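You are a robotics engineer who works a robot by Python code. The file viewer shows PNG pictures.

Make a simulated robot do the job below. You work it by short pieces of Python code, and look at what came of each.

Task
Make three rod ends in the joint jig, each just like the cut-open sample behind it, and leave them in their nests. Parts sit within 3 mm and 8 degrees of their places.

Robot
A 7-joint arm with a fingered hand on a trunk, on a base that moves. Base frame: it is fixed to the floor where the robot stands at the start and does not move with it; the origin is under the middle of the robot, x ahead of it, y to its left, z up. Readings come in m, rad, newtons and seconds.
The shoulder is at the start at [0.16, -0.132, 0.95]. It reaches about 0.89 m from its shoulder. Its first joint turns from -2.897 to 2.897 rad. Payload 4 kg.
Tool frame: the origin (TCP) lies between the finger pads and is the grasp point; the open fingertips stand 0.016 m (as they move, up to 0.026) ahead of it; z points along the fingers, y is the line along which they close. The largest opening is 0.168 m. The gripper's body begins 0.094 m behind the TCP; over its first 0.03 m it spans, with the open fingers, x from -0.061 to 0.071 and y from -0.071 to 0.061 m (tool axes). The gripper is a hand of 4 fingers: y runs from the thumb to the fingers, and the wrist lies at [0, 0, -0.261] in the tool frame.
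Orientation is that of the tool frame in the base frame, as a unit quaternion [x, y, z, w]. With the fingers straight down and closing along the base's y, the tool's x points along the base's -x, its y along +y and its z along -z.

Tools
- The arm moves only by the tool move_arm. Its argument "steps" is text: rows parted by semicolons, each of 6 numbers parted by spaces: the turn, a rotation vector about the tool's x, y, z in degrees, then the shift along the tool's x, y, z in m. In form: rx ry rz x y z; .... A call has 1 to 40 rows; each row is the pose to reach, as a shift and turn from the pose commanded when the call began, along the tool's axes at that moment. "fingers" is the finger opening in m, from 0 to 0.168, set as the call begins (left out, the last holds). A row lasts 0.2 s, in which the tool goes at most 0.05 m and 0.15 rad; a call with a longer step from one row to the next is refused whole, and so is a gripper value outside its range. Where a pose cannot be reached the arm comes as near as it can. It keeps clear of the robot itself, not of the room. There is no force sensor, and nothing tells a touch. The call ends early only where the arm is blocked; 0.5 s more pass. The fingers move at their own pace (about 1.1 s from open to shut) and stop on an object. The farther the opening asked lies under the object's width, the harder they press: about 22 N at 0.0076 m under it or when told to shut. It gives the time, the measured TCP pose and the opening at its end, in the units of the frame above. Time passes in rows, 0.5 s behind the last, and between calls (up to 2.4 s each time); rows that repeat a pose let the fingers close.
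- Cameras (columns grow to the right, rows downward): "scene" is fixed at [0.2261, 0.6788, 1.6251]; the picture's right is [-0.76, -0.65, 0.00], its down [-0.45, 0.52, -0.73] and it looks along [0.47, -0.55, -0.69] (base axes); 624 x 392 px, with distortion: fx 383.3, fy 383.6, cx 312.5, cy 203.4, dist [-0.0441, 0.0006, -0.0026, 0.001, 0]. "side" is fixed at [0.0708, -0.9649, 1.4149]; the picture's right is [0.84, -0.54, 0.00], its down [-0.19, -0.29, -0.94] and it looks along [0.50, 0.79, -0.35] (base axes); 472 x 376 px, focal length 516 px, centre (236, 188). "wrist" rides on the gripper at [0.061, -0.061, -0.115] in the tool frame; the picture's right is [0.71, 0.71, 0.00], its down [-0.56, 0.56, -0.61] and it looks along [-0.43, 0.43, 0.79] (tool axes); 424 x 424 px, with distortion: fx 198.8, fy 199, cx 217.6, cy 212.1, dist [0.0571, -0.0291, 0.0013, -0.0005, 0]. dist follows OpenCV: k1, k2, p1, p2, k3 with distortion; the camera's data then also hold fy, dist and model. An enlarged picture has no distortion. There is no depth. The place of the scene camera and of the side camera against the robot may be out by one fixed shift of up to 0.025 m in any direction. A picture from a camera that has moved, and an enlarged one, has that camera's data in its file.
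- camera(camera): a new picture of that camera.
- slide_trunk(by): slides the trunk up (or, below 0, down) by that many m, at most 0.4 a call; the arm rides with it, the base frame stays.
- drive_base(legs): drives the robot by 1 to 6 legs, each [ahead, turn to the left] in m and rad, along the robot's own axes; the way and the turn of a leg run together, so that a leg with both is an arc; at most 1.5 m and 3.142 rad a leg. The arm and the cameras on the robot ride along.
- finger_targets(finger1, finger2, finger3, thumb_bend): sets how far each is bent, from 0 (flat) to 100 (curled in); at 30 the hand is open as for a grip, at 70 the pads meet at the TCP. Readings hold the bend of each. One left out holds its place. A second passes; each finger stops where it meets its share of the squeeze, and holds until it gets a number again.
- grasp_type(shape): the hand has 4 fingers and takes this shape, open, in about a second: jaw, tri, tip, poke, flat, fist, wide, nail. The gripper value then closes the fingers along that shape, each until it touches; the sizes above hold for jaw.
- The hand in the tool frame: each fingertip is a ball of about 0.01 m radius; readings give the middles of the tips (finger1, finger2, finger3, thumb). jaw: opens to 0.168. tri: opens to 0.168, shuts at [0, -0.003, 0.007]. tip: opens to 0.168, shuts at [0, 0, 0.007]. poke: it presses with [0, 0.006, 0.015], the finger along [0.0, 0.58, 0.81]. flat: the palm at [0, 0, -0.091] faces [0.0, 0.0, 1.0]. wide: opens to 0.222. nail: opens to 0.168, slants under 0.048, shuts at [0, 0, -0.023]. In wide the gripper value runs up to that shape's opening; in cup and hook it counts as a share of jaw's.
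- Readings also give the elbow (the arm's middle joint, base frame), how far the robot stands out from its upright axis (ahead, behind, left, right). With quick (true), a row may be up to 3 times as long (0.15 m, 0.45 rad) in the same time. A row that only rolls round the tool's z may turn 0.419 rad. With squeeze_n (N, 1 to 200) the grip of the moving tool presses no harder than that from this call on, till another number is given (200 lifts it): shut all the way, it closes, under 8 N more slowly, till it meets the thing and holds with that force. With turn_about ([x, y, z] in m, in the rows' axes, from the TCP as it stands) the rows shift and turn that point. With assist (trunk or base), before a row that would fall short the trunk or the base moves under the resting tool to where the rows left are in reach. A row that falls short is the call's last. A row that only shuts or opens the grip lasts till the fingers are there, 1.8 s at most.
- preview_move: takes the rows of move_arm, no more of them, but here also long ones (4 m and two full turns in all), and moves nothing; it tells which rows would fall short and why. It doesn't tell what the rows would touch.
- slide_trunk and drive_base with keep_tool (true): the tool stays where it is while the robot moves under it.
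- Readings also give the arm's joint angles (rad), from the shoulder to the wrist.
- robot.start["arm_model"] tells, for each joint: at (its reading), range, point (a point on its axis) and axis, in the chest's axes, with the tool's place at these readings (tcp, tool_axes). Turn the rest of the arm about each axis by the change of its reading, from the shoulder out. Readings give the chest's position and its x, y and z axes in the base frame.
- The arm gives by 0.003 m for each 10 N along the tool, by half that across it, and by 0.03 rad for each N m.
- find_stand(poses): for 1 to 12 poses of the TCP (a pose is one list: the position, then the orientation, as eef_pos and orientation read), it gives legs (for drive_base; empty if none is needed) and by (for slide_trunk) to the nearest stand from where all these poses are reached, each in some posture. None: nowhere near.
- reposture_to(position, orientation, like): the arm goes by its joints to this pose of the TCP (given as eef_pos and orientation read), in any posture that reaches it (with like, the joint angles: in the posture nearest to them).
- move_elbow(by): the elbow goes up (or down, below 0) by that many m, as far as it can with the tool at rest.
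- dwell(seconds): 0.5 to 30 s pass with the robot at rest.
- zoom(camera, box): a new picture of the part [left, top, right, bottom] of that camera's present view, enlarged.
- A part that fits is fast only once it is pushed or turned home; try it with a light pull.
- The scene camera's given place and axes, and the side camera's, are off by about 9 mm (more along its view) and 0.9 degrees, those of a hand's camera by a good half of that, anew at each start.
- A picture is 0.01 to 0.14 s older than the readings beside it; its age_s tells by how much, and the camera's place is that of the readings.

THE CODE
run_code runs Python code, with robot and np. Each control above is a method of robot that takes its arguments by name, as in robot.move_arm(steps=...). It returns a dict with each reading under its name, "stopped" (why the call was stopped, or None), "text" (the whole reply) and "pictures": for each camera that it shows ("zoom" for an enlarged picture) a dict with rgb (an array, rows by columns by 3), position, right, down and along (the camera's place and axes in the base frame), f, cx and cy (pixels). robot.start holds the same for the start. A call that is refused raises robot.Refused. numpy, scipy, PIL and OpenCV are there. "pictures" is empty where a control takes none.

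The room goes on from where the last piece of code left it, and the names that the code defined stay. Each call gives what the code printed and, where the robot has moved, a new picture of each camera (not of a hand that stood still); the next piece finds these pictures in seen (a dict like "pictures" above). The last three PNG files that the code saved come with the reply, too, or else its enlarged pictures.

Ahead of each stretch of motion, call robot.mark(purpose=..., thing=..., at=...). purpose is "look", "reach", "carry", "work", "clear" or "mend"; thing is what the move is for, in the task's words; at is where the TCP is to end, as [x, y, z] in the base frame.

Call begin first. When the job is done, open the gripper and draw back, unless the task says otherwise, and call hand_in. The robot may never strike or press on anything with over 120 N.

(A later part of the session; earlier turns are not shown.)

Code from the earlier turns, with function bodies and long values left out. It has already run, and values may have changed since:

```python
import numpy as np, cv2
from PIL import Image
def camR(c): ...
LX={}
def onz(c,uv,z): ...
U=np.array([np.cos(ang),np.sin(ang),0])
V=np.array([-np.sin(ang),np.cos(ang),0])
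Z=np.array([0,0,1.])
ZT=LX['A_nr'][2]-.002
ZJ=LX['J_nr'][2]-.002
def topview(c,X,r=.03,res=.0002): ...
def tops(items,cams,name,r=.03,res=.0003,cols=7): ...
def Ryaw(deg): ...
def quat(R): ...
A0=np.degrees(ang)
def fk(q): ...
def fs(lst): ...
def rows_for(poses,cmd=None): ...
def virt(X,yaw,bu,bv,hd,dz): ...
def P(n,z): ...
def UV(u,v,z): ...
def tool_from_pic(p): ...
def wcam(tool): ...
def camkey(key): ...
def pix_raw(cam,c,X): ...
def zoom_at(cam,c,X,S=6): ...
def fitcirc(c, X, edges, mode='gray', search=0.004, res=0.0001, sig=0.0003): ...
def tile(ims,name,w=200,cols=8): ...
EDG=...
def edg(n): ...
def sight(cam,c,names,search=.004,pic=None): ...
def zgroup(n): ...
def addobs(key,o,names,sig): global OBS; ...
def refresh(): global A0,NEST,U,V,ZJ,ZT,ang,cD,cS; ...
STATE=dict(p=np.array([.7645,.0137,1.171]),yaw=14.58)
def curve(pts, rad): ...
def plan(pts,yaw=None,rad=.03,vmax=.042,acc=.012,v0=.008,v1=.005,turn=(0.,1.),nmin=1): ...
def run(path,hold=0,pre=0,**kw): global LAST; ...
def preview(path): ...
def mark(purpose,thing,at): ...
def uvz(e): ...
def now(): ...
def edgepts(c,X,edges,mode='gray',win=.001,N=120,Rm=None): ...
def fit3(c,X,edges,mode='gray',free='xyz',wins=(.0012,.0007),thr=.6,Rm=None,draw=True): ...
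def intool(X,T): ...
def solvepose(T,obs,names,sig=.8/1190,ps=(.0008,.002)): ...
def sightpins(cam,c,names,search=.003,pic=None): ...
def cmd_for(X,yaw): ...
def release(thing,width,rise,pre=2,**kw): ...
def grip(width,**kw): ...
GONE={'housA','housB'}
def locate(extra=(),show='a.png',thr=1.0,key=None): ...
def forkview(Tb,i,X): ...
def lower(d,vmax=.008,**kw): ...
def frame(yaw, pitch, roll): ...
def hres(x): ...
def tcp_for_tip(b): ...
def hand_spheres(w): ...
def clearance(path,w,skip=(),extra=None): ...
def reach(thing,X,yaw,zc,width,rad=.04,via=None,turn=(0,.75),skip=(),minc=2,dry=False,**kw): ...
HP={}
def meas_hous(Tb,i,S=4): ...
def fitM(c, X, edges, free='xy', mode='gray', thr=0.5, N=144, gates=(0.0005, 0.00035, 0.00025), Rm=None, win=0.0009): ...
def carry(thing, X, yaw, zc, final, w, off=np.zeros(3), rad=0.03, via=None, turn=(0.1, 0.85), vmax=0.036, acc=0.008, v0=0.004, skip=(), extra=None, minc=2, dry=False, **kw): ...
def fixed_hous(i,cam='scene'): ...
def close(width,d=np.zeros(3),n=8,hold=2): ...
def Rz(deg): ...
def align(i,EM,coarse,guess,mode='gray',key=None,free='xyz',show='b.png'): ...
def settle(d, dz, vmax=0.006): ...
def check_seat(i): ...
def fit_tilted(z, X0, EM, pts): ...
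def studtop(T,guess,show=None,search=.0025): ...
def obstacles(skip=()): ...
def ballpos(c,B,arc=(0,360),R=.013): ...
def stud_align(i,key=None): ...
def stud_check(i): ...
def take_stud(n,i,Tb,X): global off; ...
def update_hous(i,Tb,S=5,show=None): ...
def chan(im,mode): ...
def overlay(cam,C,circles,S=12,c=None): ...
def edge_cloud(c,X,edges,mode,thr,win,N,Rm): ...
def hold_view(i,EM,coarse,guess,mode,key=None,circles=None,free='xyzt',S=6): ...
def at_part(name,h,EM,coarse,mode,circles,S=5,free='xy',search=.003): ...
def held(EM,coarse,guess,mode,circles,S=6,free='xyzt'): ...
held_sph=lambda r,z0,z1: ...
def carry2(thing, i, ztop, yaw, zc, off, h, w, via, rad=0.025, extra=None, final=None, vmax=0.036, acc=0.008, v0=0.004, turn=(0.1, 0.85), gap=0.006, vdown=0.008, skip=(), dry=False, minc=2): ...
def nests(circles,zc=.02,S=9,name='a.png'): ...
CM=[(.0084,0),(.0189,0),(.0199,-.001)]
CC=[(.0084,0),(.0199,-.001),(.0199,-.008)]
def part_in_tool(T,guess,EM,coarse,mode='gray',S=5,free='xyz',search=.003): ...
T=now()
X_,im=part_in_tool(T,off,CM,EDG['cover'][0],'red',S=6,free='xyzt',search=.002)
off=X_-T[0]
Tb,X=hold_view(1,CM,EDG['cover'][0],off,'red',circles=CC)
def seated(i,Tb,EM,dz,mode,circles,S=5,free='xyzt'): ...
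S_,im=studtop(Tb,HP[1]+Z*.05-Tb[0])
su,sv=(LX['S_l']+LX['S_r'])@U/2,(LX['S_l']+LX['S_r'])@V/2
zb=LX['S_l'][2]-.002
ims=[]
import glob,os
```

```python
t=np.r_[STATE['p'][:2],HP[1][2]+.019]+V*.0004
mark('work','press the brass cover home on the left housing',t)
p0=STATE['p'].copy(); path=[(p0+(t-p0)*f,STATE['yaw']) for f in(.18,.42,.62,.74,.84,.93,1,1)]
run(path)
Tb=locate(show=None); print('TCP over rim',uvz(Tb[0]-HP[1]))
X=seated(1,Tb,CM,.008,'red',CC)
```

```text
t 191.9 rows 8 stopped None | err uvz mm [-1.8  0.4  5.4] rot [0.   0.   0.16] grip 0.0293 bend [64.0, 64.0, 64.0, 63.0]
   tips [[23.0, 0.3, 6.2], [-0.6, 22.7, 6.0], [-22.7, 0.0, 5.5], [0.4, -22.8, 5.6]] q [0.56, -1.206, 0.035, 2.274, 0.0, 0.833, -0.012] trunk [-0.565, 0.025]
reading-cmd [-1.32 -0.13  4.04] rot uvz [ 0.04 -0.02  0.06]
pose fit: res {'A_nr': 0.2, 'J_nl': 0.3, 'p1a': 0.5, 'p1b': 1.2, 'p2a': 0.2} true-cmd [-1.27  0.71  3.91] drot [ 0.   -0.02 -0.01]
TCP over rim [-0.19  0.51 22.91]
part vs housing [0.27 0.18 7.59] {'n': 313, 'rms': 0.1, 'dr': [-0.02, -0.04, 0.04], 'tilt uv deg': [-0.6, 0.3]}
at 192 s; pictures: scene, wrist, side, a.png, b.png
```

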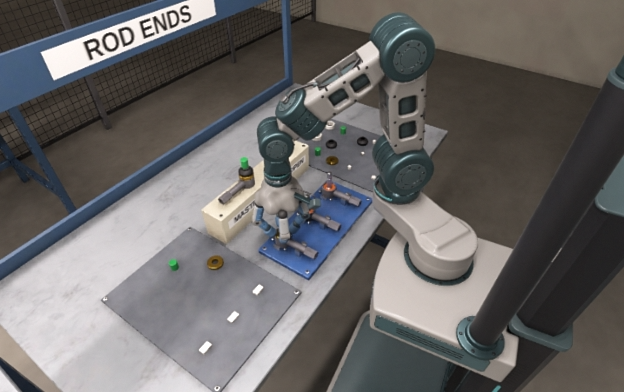

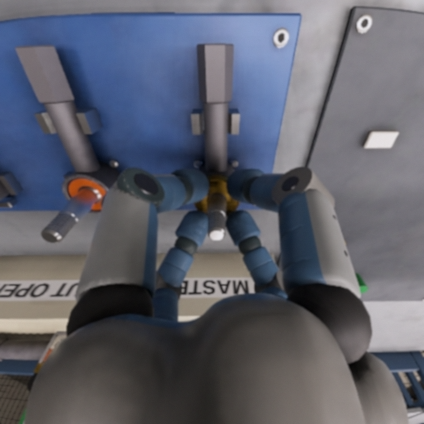

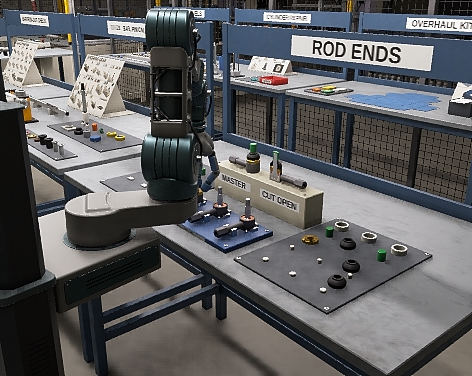

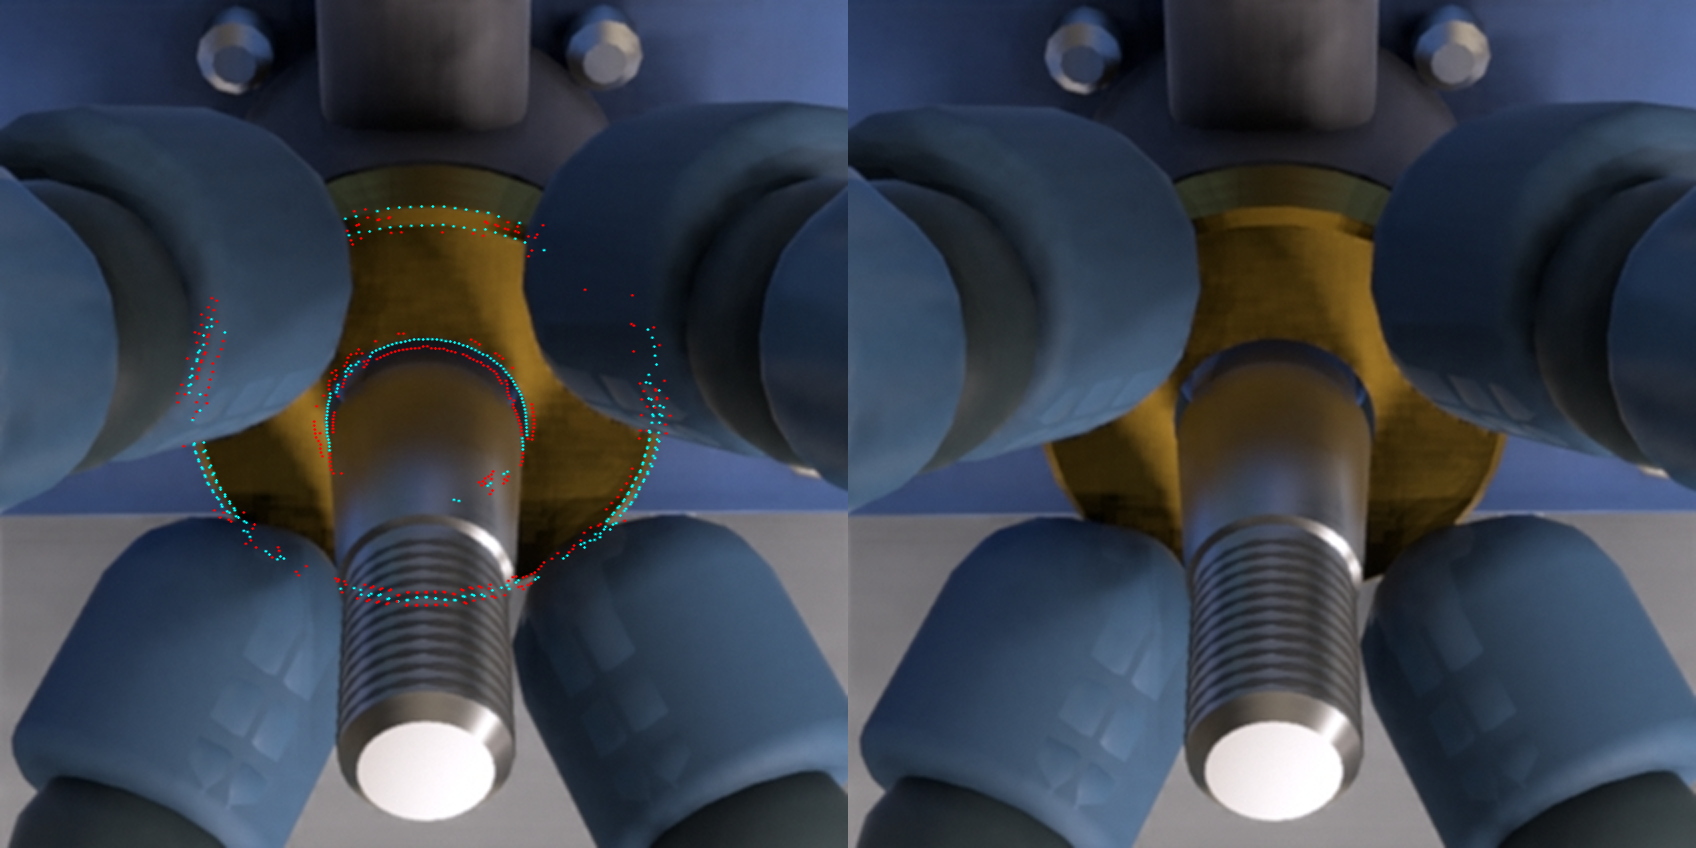

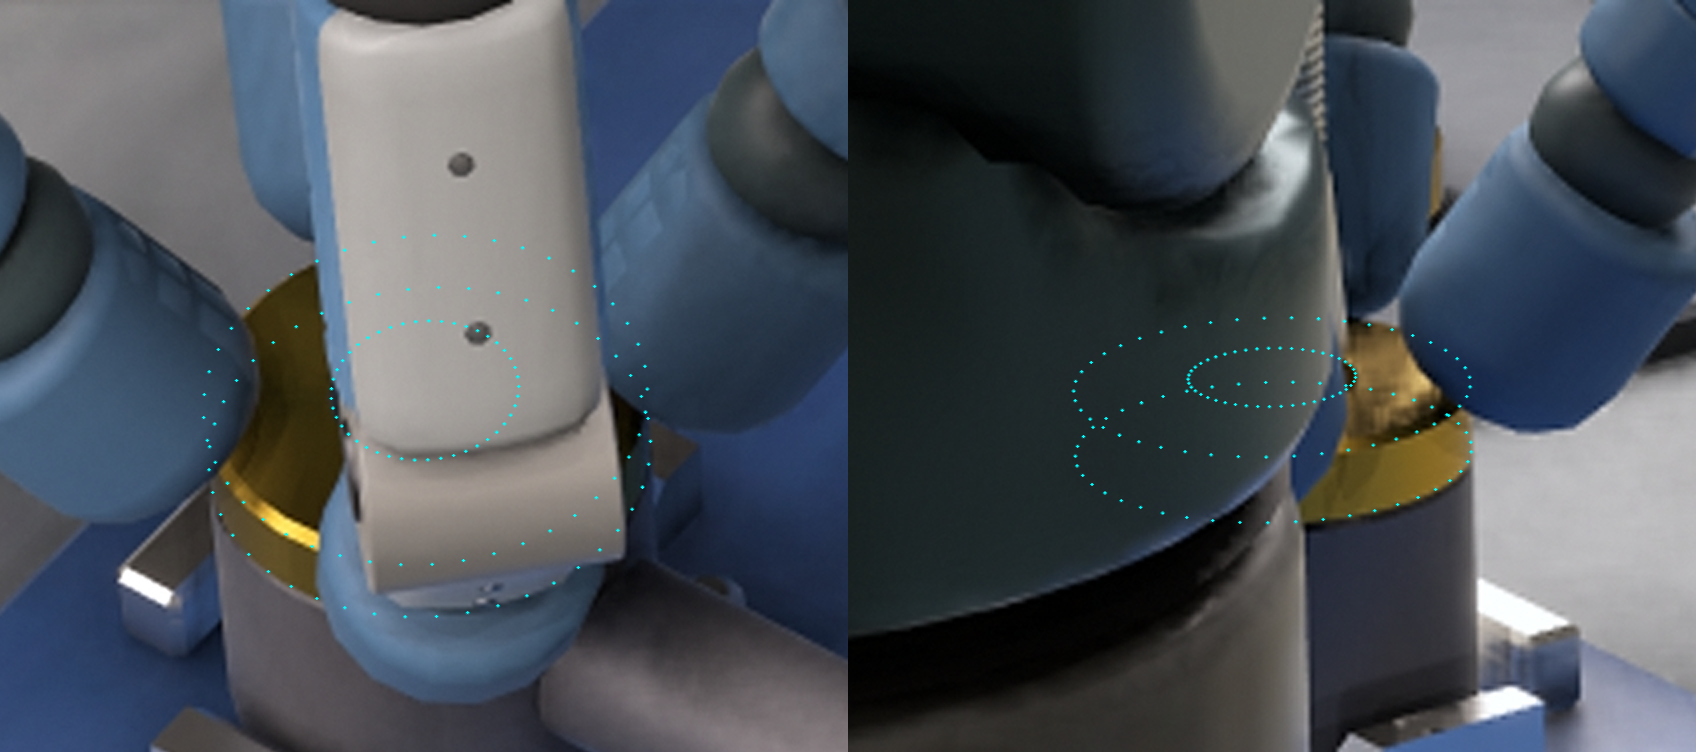

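```python
zc=ZJ+.114
mark('clear','brass cover on the left housing',STATE['p']+Z*.012)
t=cmd_for(P('coverA',ZT+.0180),A0-30)
path=plan([np.r_[STATE['p'][:2],zc],UV(.775,.265,zc),np.r_[t[:2],zc-.03],t],A0-30,rad=.028,turn=(.1,.7),v0=.010,v1=.003,acc=.008)
print(preview(path),len(path),clearance([(STATE['p'],STATE['yaw'])]+path,.051,['coverA','nest1']))
print(clearance([(STATE['p']+Z*.04,STATE['yaw'])]+path[2:],.051,['coverA']))
for p,y in path: print(uvz(p),round(y-A0,1))
```

```text
every row is in reach 12 [('shank1', 14.2), ('block', 15.4), ('samples', 21.6)]
[('nest1top', 13.5), ('block', 15.4), ('nest1', 18.7)]
[722.49 134.02 924.96] -45.0
[722.49 134.02 945.35] -45.0
[725.49 141.5  970.77] -44.1
[737.95 172.58 976.79] -41.1
[752.74 209.47 976.79] -36.5
[767.98 246.31 976.47] -32.3
[795.5  270.32 964.14] -30.1
[819.46 276.75 940.19] -30.0
[823.7  277.87 912.9 ] -30.0
[823.7  277.87 892.21] -30.0
[823.7  277.87 878.74] -30.0
[823.7  277.87 872.49] -30.0
at 192 s; pictures: scene, wrist, side
```

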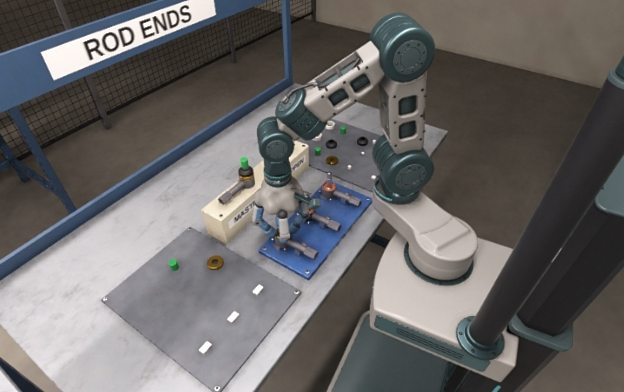

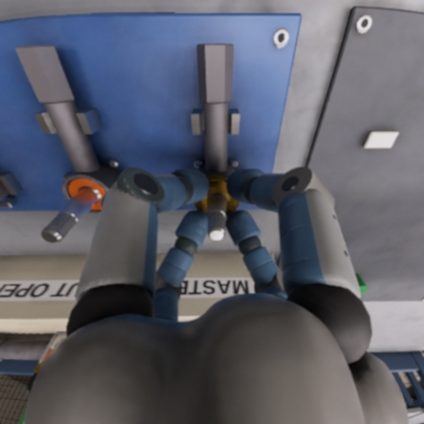

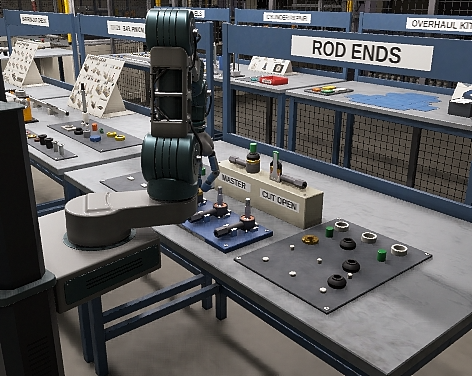

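```python
mark('reach','brass cover',t); run(path,fingers=.051)
def at_part(name,h,EM,coarse,mode,circles,S=5,free='xy',search=.003):
    Tb=locate(show=None); G=P(name,ZT+h)
    X,im=part_in_tool(Tb,G-Tb[0],EM,coarse,mode,S=S,free=free,search=search)
    print('part vs known',uvz(X-G),'| part - TCP uvz',uvz(X-Tb[0]),'TCP over tray %.1f'%((Tb[0][2]-ZT)*1e3))
    z=zoom_at('wrist',wcam(Tb),G,3)
    Image.fromarray(np.hstack([im,cv2.resize(z['rgb'],None,fx=2,fy=2,interpolation=cv2.INTER_CUBIC)])).save('a.png')
    Image.fromarray(np.hstack([overlay('scene',X,circles,12)[:752,200:1048],overlay('side',X,circles,12)[:,48:896]])).save('b.png')
    return Tb,X
Tb,X=at_part('coverA',.010,CM,EDG['cover'][0],'red',CC)
nests([(.0045,.05),(.0199,.007),(.0199,0)],name='c.png')
```

```text
t 194.6 rows 12 stopped None | err uvz mm [-1.7  0.3  1. ] rot [-0.11  0.02 -0.24] grip 0.0523 bend [58.0, 58.0, 58.0, 57.0]
   tips [[34.5, -0.3, 6.5], [0.1, 34.5, 6.3], [-35.1, -0.1, 6.9], [0.5, -35.0, 7.4]] q [0.297, -0.972, 0.557, 1.684, 0.003, 0.902, -0.244] trunk [-0.565, 0.025]
reading-cmd [-1.78 -0.13  1.2 ] rot uvz [-0.15 -0.03 -0.1 ]
pose fit: res {'J_fl': 0.1, 'S_l': 0.1} true-cmd [-1.37 -0.23  2.43] drot [-0.05  0.01  0.04]
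in tool [ -0.23   0.72 -10.13] {'n': 468, 'rms': 0.09, 'dr': [-0.02, -0.0, 0.07]}
part vs known [-0.38 -0.06  0.  ] | part - TCP uvz [ -0.23   0.72 -10.13] TCP over tray 20.1
at 195 s; pictures: scene, wrist, side, a.png, b.png, c.png
```

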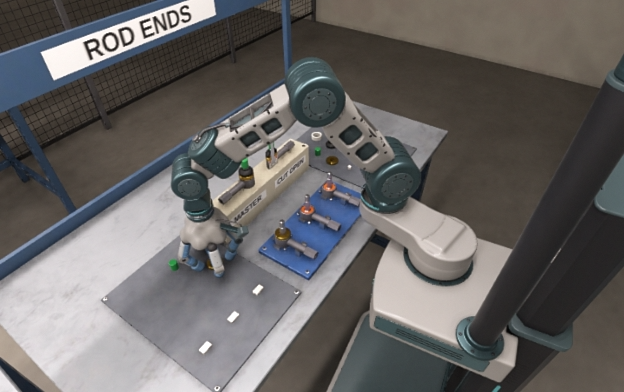

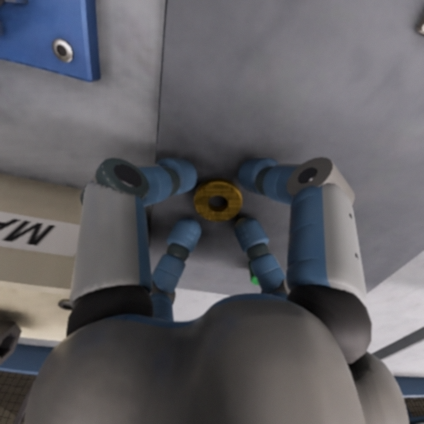

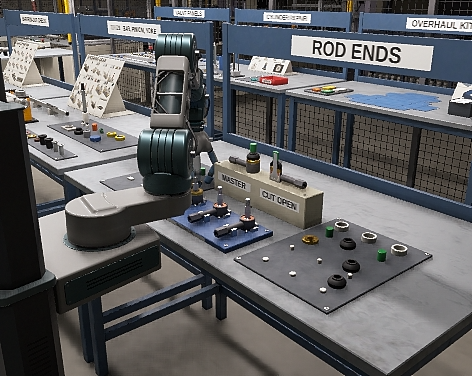

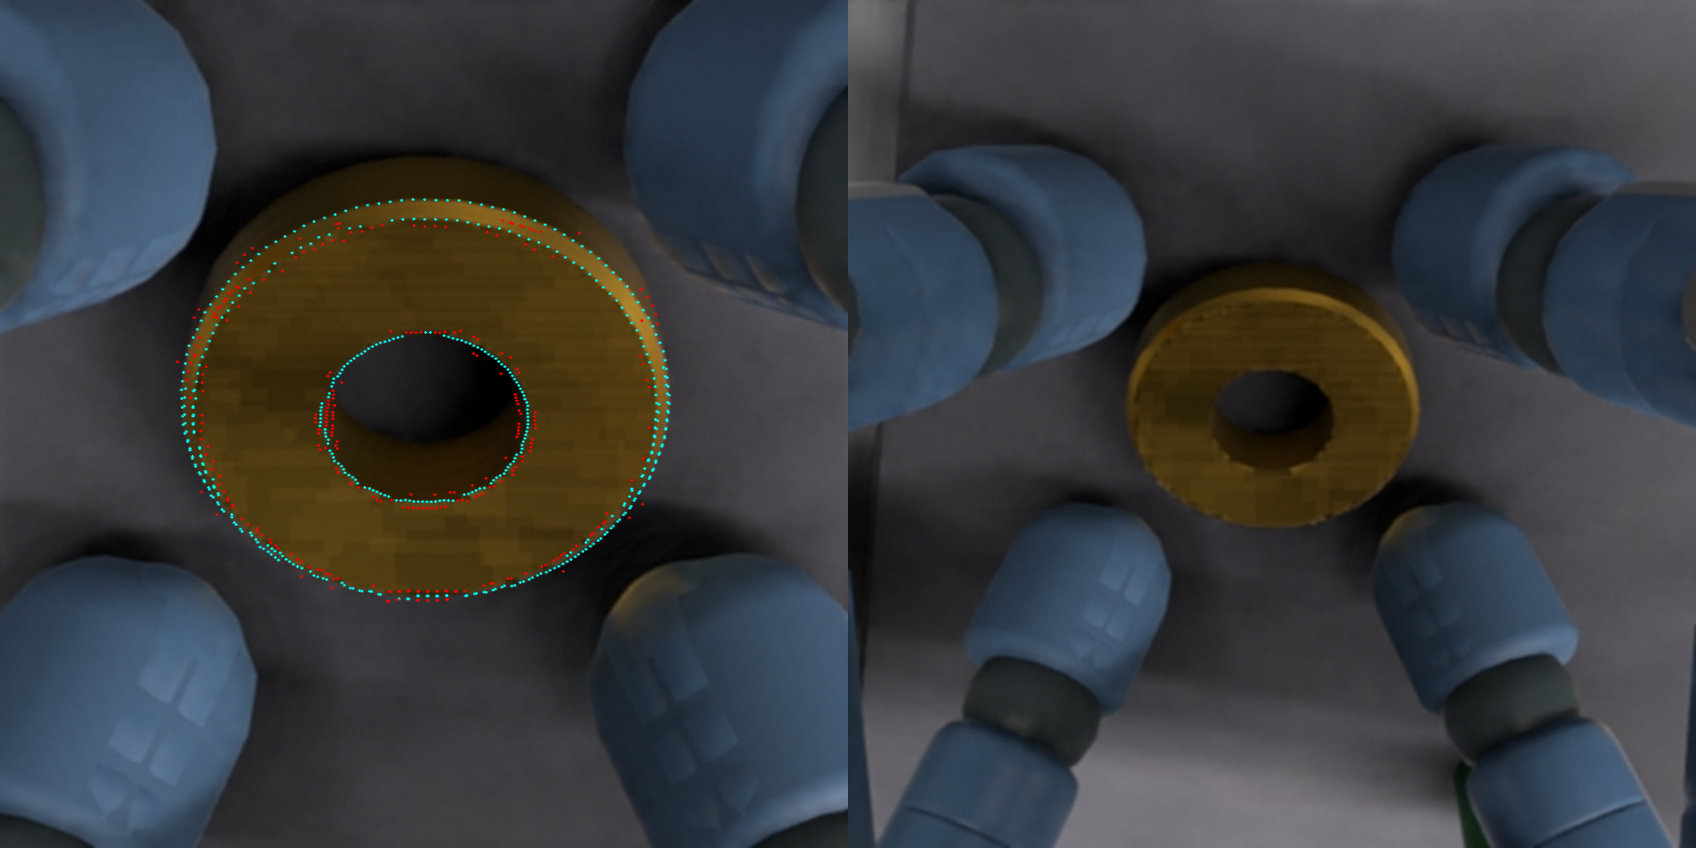

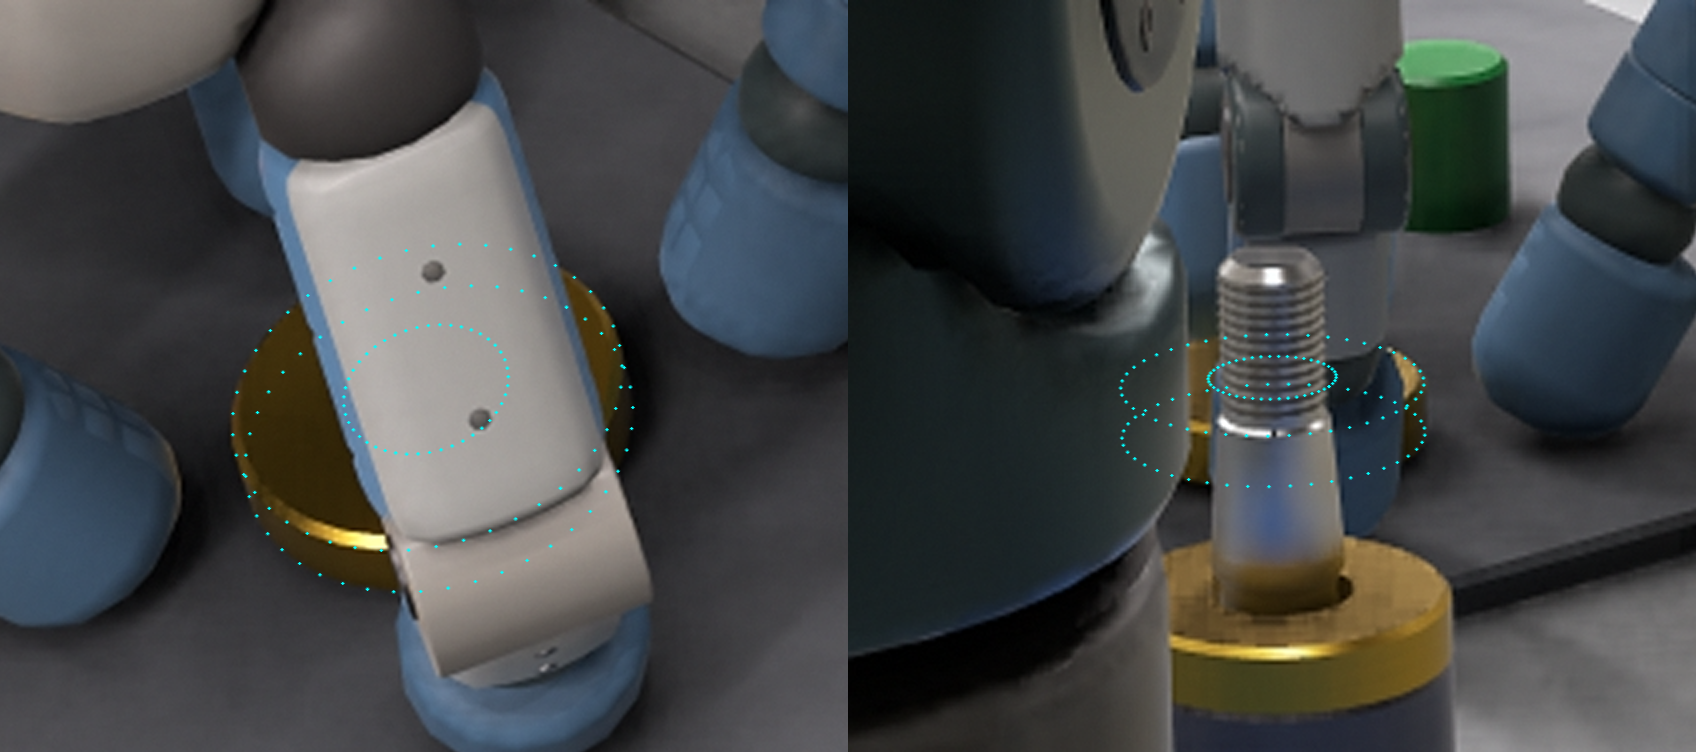

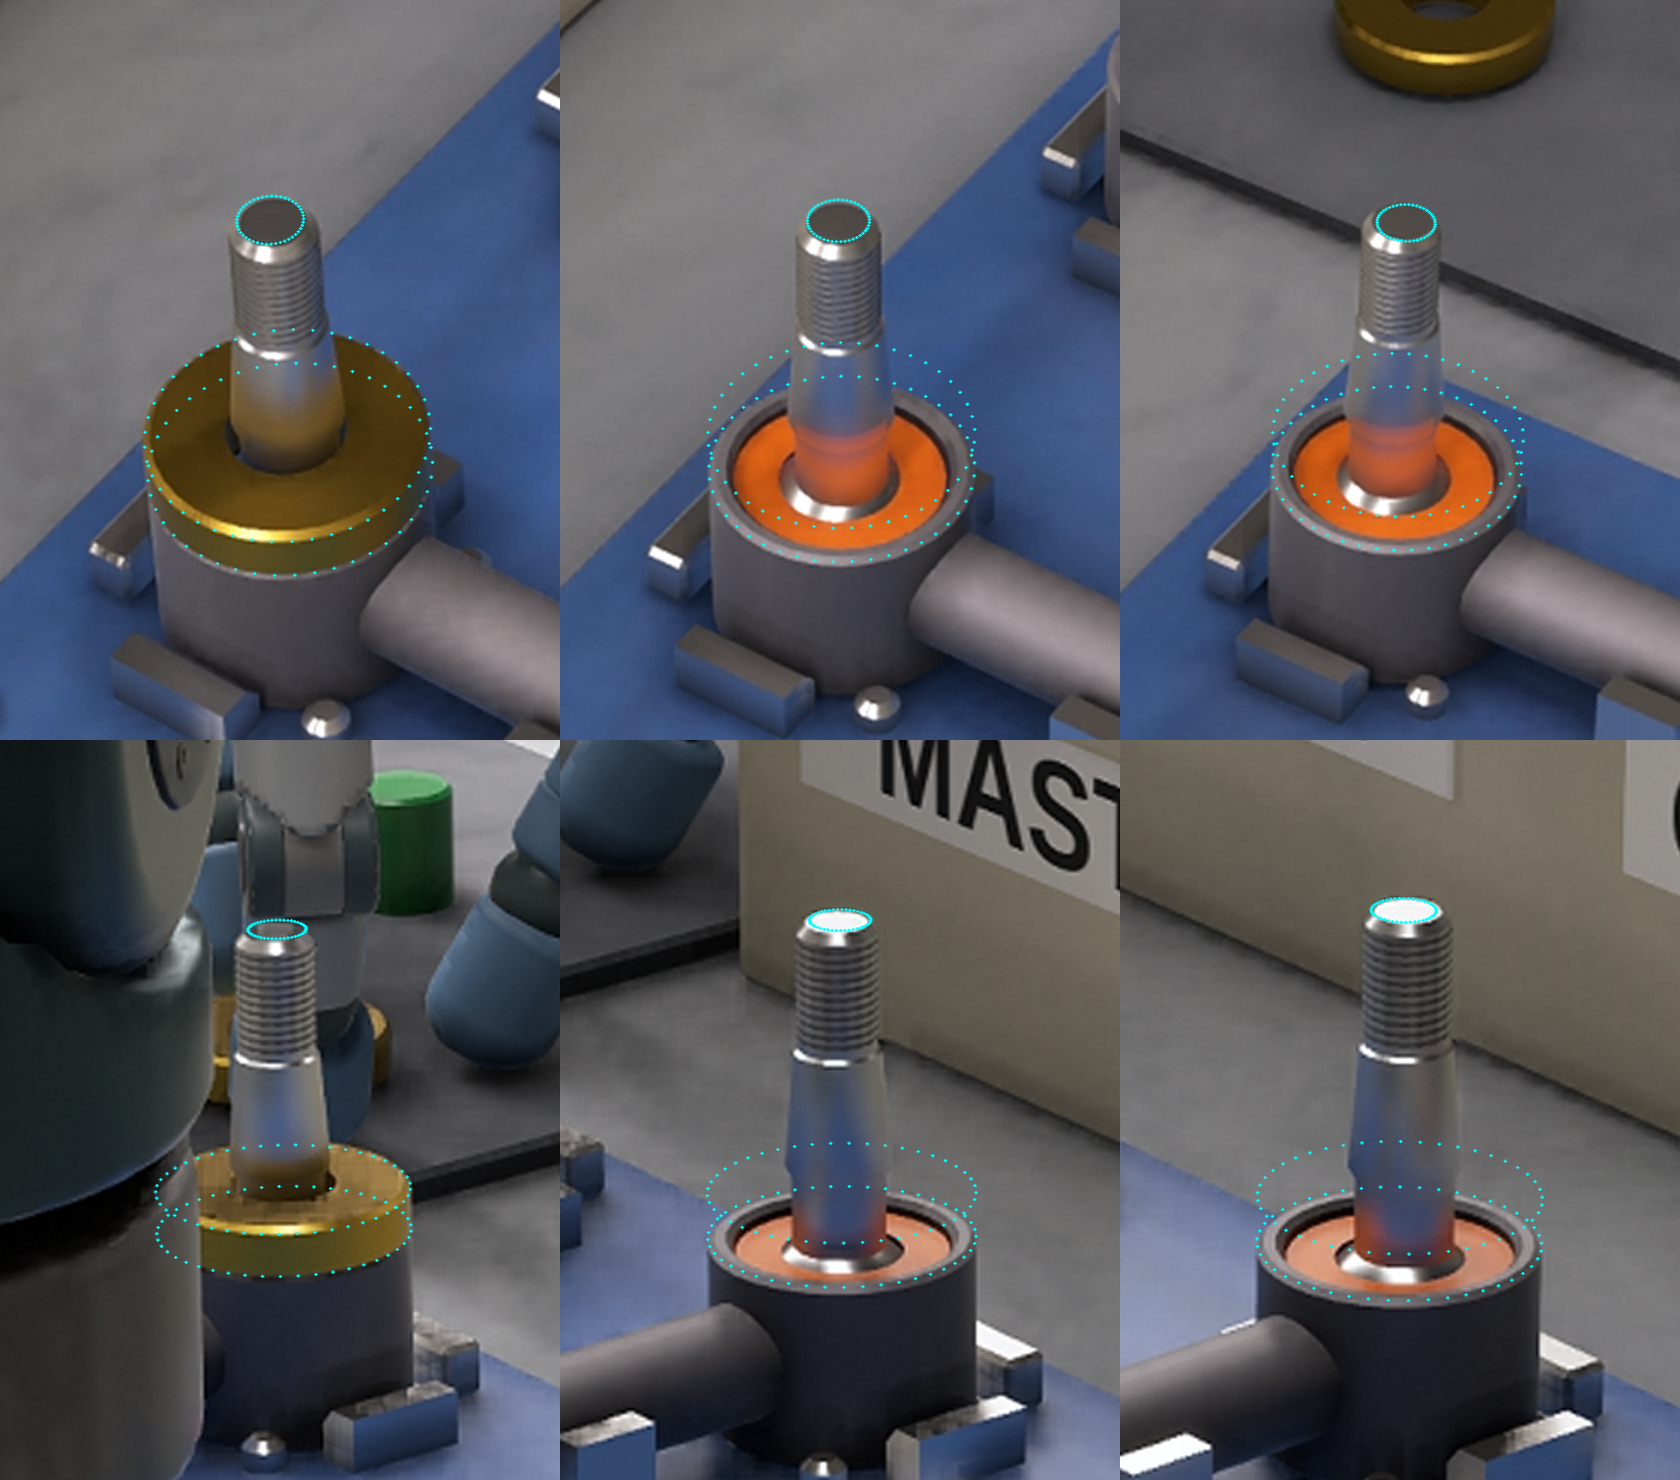

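```python
close(.028,V*.0005-Z*.0020,n=5,hold=3)
T=now(); X_,im=part_in_tool(T,np.array([0,0,-.0078]),CM,EDG['cover'][0],'red',S=6,free='xyzt',search=.002)
GONE.add('coverA')
mark('carry','brass cover to the middle housing',HP[2]+Z*.016)
run(plan([STATE['p']+Z*.014],vmax=.005,acc=.002,v0=.002,v1=.004))
Tb,X=held(CM,EDG['cover'][0],X_-T[0],'red',CC)
```

```text
t 195.6 rows 4 stopped None | err uvz mm [-1.7 -0.3  1.7] rot [-0.11  0.02 -0.24] grip 0.0402 bend [62.0, 62.0, 62.0, 61.0]
   tips [[26.9, 0.2, 6.1], [0.1, 26.3, 6.0], [-27.5, -0.6, 5.8], [0.5, -26.6, 5.5]] q [0.297, -0.972, 0.559, 1.684, 0.003, 0.899, -0.244] trunk [-0.565, 0.025]
reading-cmd [-0.64 -0.29  2.71] rot uvz [-0.09 -0.23 -0.1 ]
in tool [-0.41  0.52 -7.7 ] {'n': 451, 'rms': 0.091, 'dr': [-0.03, -0.01, 0.02], 'tilt uv deg': [-0.1, -0.2]}
t 196.7 rows 4 stopped None | err uvz mm [-1.7  0.1  0.7] rot [-0.11  0.02 -0.24] grip 0.0396 bend [62.0, 62.0, 62.0, 61.0]
   tips [[26.9, 0.2, 6.1], [0.1, 26.3, 6.0], [-27.5, -0.6, 5.8], [0.5, -26.6, 5.5]] q [0.291, -0.967, 0.532, 1.677, 0.005, 0.932, -0.244] trunk [-0.565, 0.025]
reading-cmd [-0.42  0.27  0.32] rot uvz [-0.16 -0.19 -0.14]
pose fit: res {'J_fl': 0.1} true-cmd [-1.36  0.56  0.27] drot [ 0.01 -0.   -0.02]
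in tool [-0.19  0.62 -8.19] {'n': 455, 'rms': 0.09, 'dr': [0.02, -0.03, 0.01], 'tilt uv deg': [-0.2, -0.2]}
part over tray 21.8
at 197 s; pictures: scene, wrist, side, a.png, b.png
```

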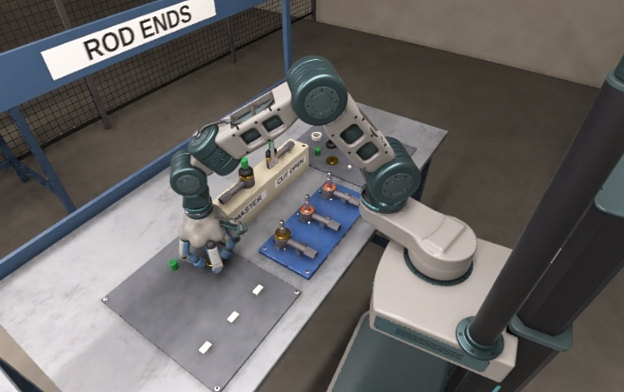

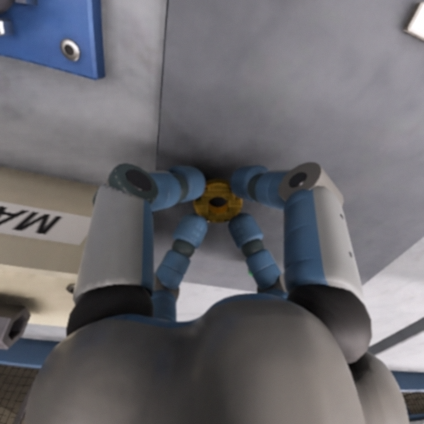

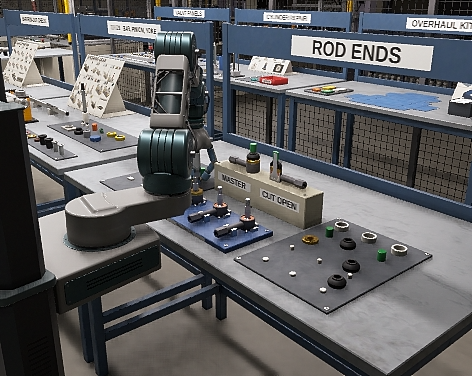

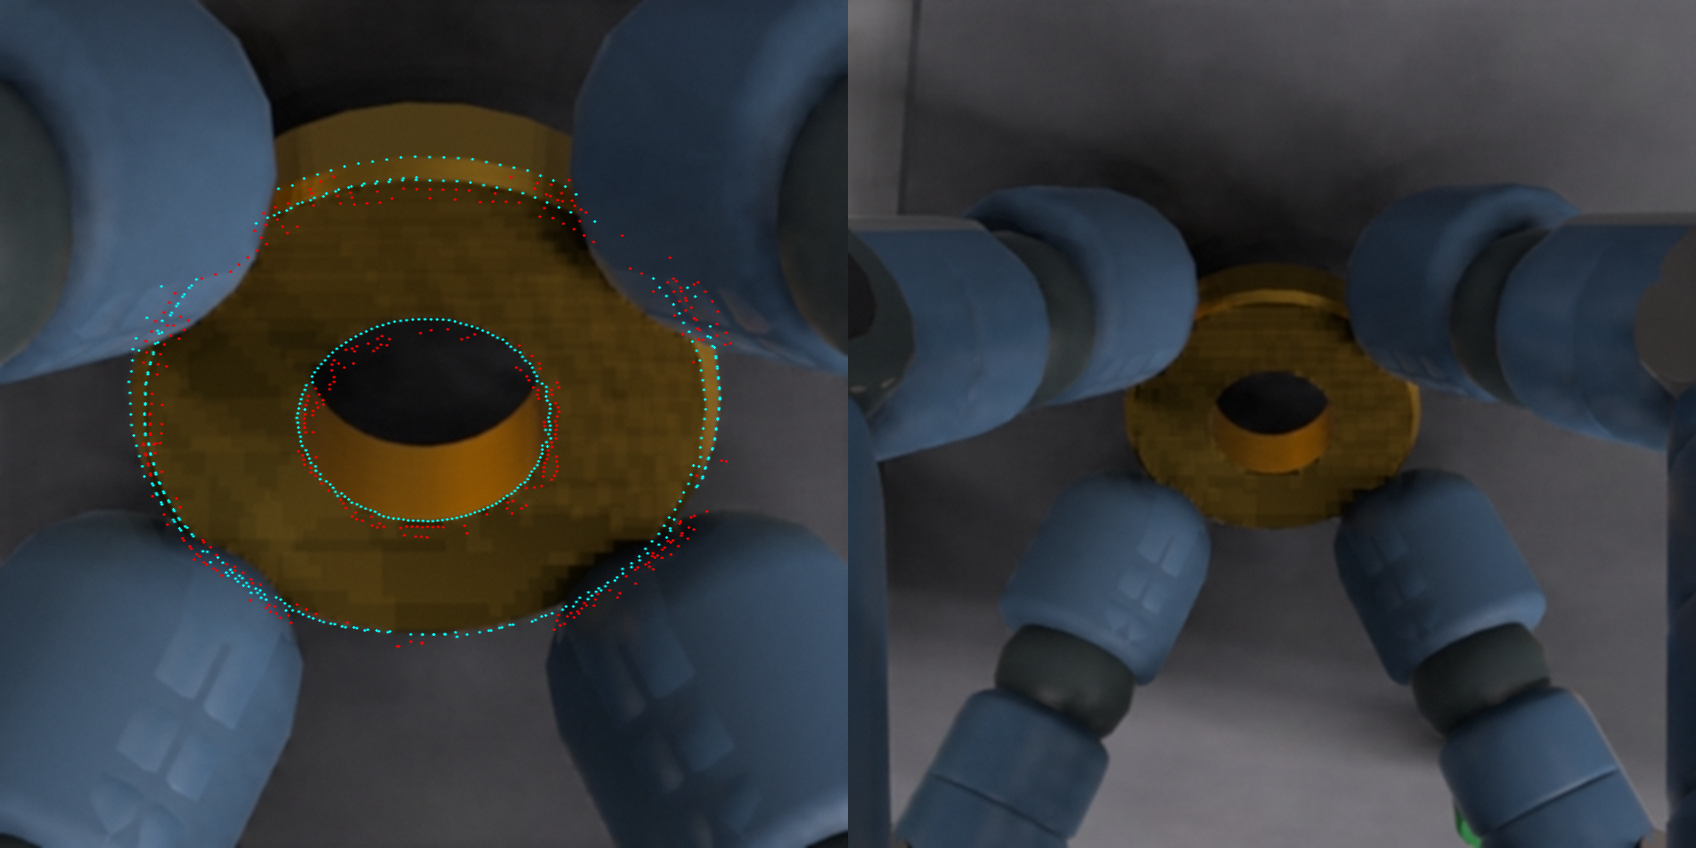

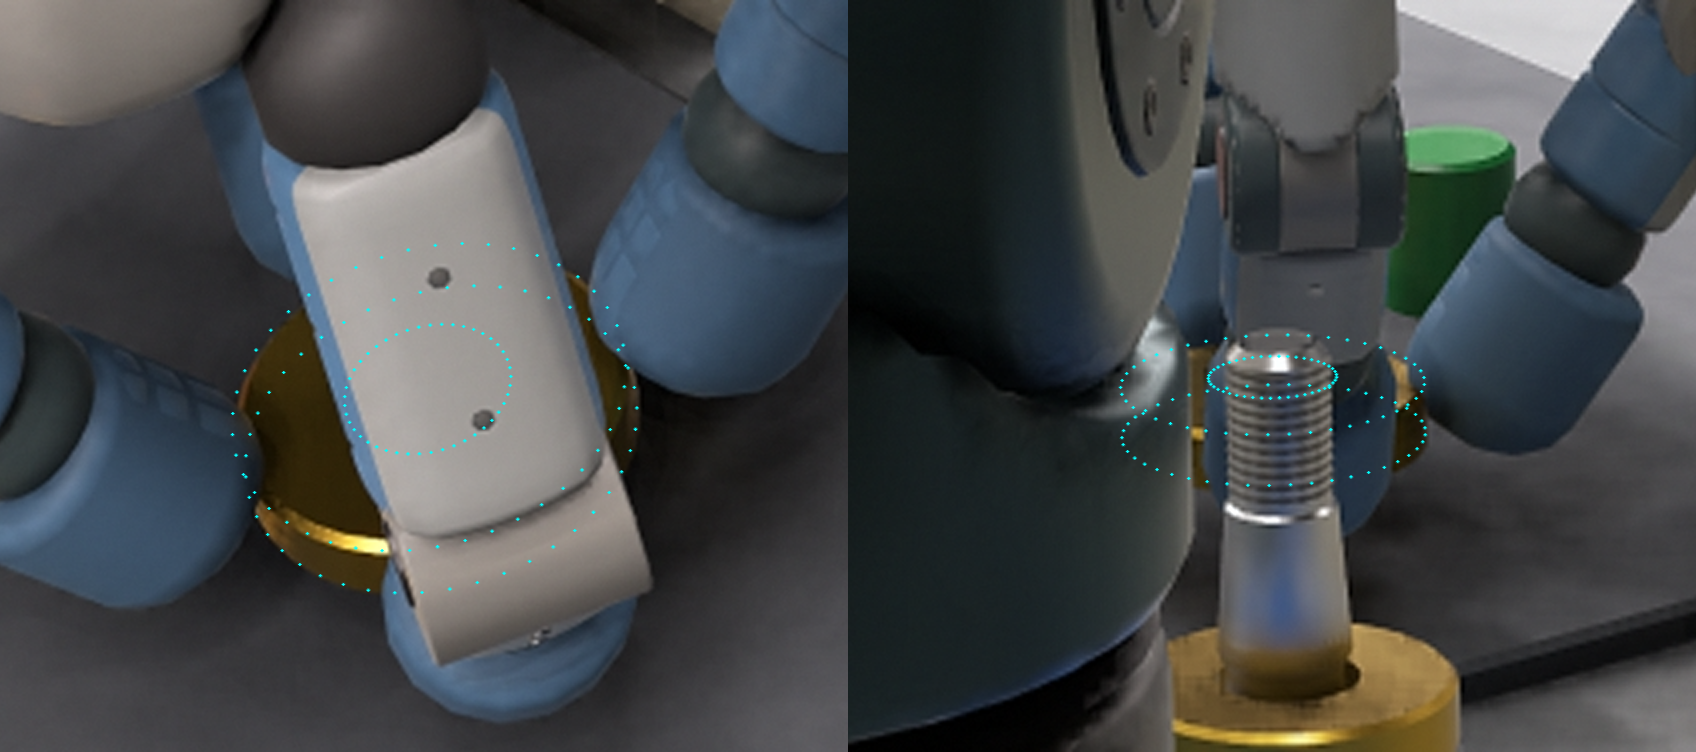

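```python
off=Rz(-15)@(X-Tb[0]) if np.allclose(Ryaw(A0-45),Rz(-15)@Ryaw(A0-30)) else X-Tb[0]
print(uvz(off),np.allclose(Ryaw(A0-45),Rz(-15)@Ryaw(A0-30)))
zc=ZJ+.117
carry2('brass cover to the middle housing',2,.064,A0-45,zc,off,.010,.036,[UV(.765,.245,zc),UV(.755,.09,zc)],rad=.035,extra=held_sph(.017,.011,.016),final=HP[2]+Z*.016,vmax=.030,acc=.006,gap=.004,turn=(.35,.85))
Tb,X=hold_view(2,CM,EDG['cover'][0],off,'red',circles=CC)
```

```text
[-0.02  0.65 -8.19] True
clearance [('nest2top', 5.3), ('block', 18.4), ('nest1top', 20.3)] 17 0 every row is in reach
t 200.7 rows 17 stopped None | err uvz mm [-2.3  1.8 -0.9] rot [-0.07  0.15  0.27] grip 0.0396 bend [62.0, 62.0, 62.0, 61.0]
   tips [[26.9, 0.2, 6.1], [0.1, 26.3, 6.0], [-27.5, -0.6, 5.8], [0.5, -26.6, 5.5]] q [0.806, -1.176, -0.169, 2.295, 0.003, 1.019, -0.293] trunk [-0.565, 0.025]
reading-cmd [-2.27  1.66 -1.18] rot uvz [-0.15 -0.    0.25]
pose fit: res {'J_nl': 0.6, 'J_nr': 0.6, 'p1b': 0.6, 'p2a': 0.2, 'p3a': 0.7} true-cmd [-1.71  0.81 -0.52] drot [-0.07  0.05 -0.04]
in tool [-0.01  0.64 -8.29] {'n': 468, 'rms': 0.084, 'dr': [-0.01, 0.03, -0.04], 'tilt uv deg': [0.3, 0.0]}
housing now vs known [0.03 0.04 0.  ] {'n': 496, 'rms': 0.128, 'dr': [-0.0, 0.03, -0.22, -0.08]}
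part vs known housing [-0.7   0.31 63.08]
at 201 s; pictures: scene, wrist, side, a.png, b.png
```

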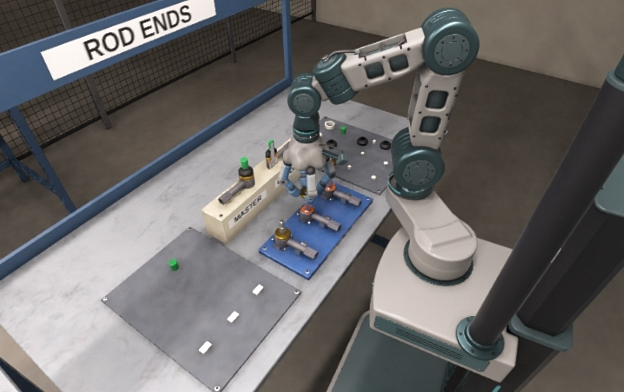

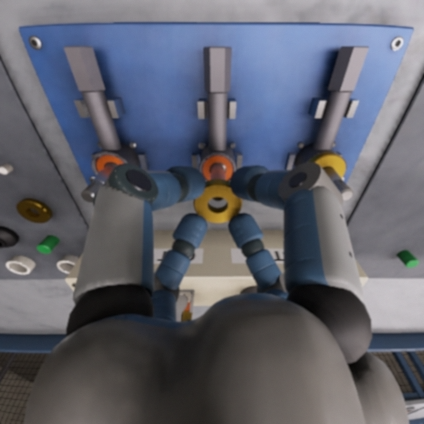

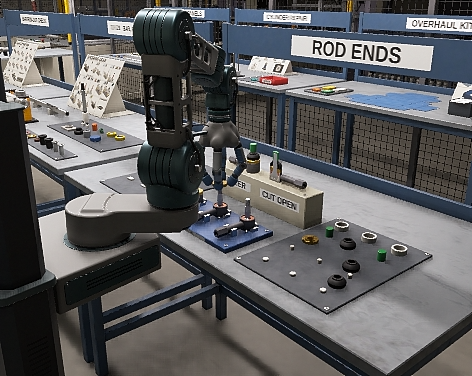

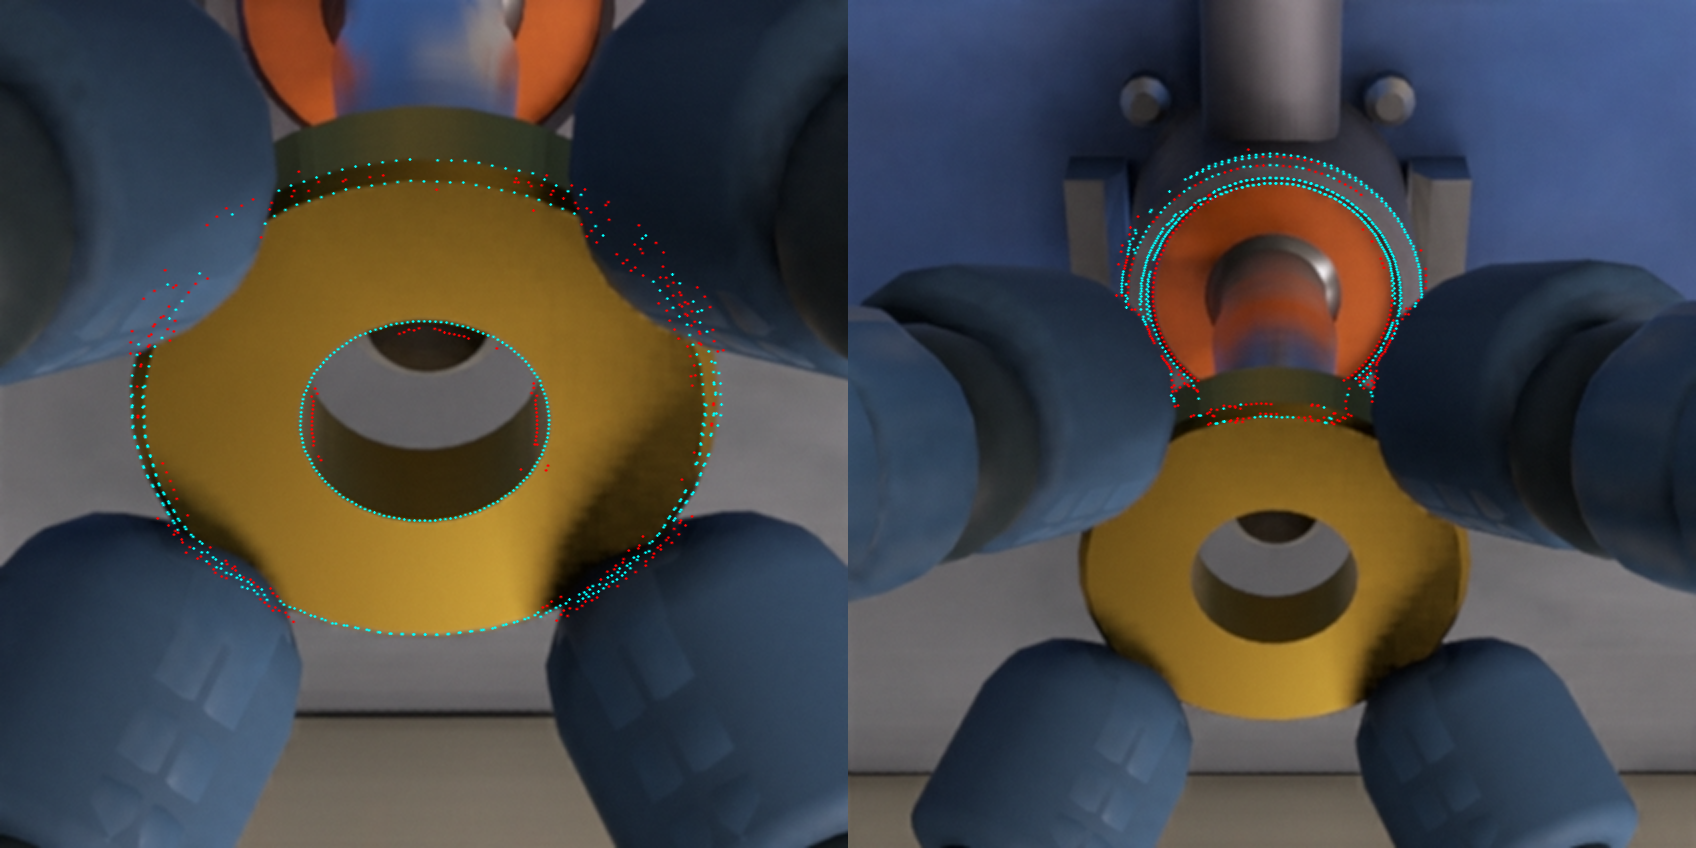

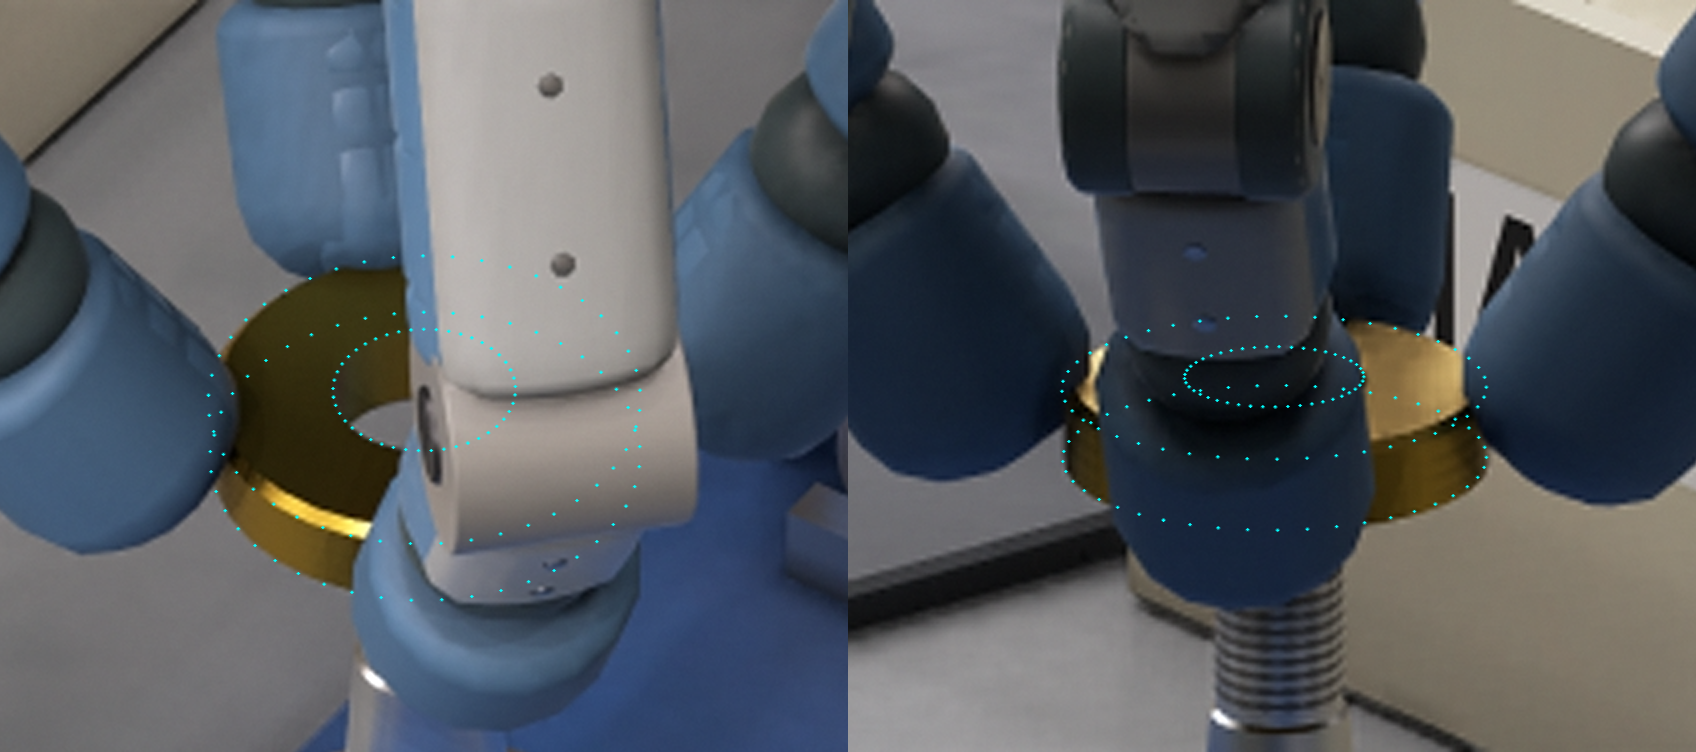

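```python
off=X-Tb[0]
settle(U*.0006-V*.0003,-.034,vmax=.006)
Tb,X=hold_view(2,CM,EDG['cover'][0],off,'red',circles=CC)
```

```text
t 202.5 rows 7 stopped None | err uvz mm [-1.3  0.   0.7] rot [-0.22  0.07  0.27] grip 0.0396 bend [62.0, 62.0, 62.0, 61.0]
   tips [[26.9, 0.2, 6.1], [0.1, 26.3, 6.0], [-27.5, -0.6, 5.8], [0.5, -26.6, 5.5]] q [0.801, -1.168, -0.103, 2.358, 0.003, 0.89, -0.297] trunk [-0.565, 0.025]
reading-cmd [-0.3   0.45  1.22] rot uvz [-0.17  0.13  0.26]
pose fit: res {'J_nr': 0.5, 'S_l': 0.2, 'p1b': 0.5, 'p2a': 0.5, 'p3a': 1.3} true-cmd [-1.32  0.31  0.74] drot [-0.01  0.05 -0.05]
in tool [ 0.04  0.65 -8.35] {'n': 415, 'rms': 0.095, 'dr': [0.0, 0.02, -0.04], 'tilt uv deg': [0.3, 0.0]}
housing now vs known [-0.01 -0.04  0.  ] {'n': 233, 'rms': 0.105, 'dr': [-0.01, 0.06, -0.07, -0.04]}
part vs known housing [ 0.33 -0.49 30.28]
at 203 s; pictures: scene, wrist, side, a.png, b.png
```

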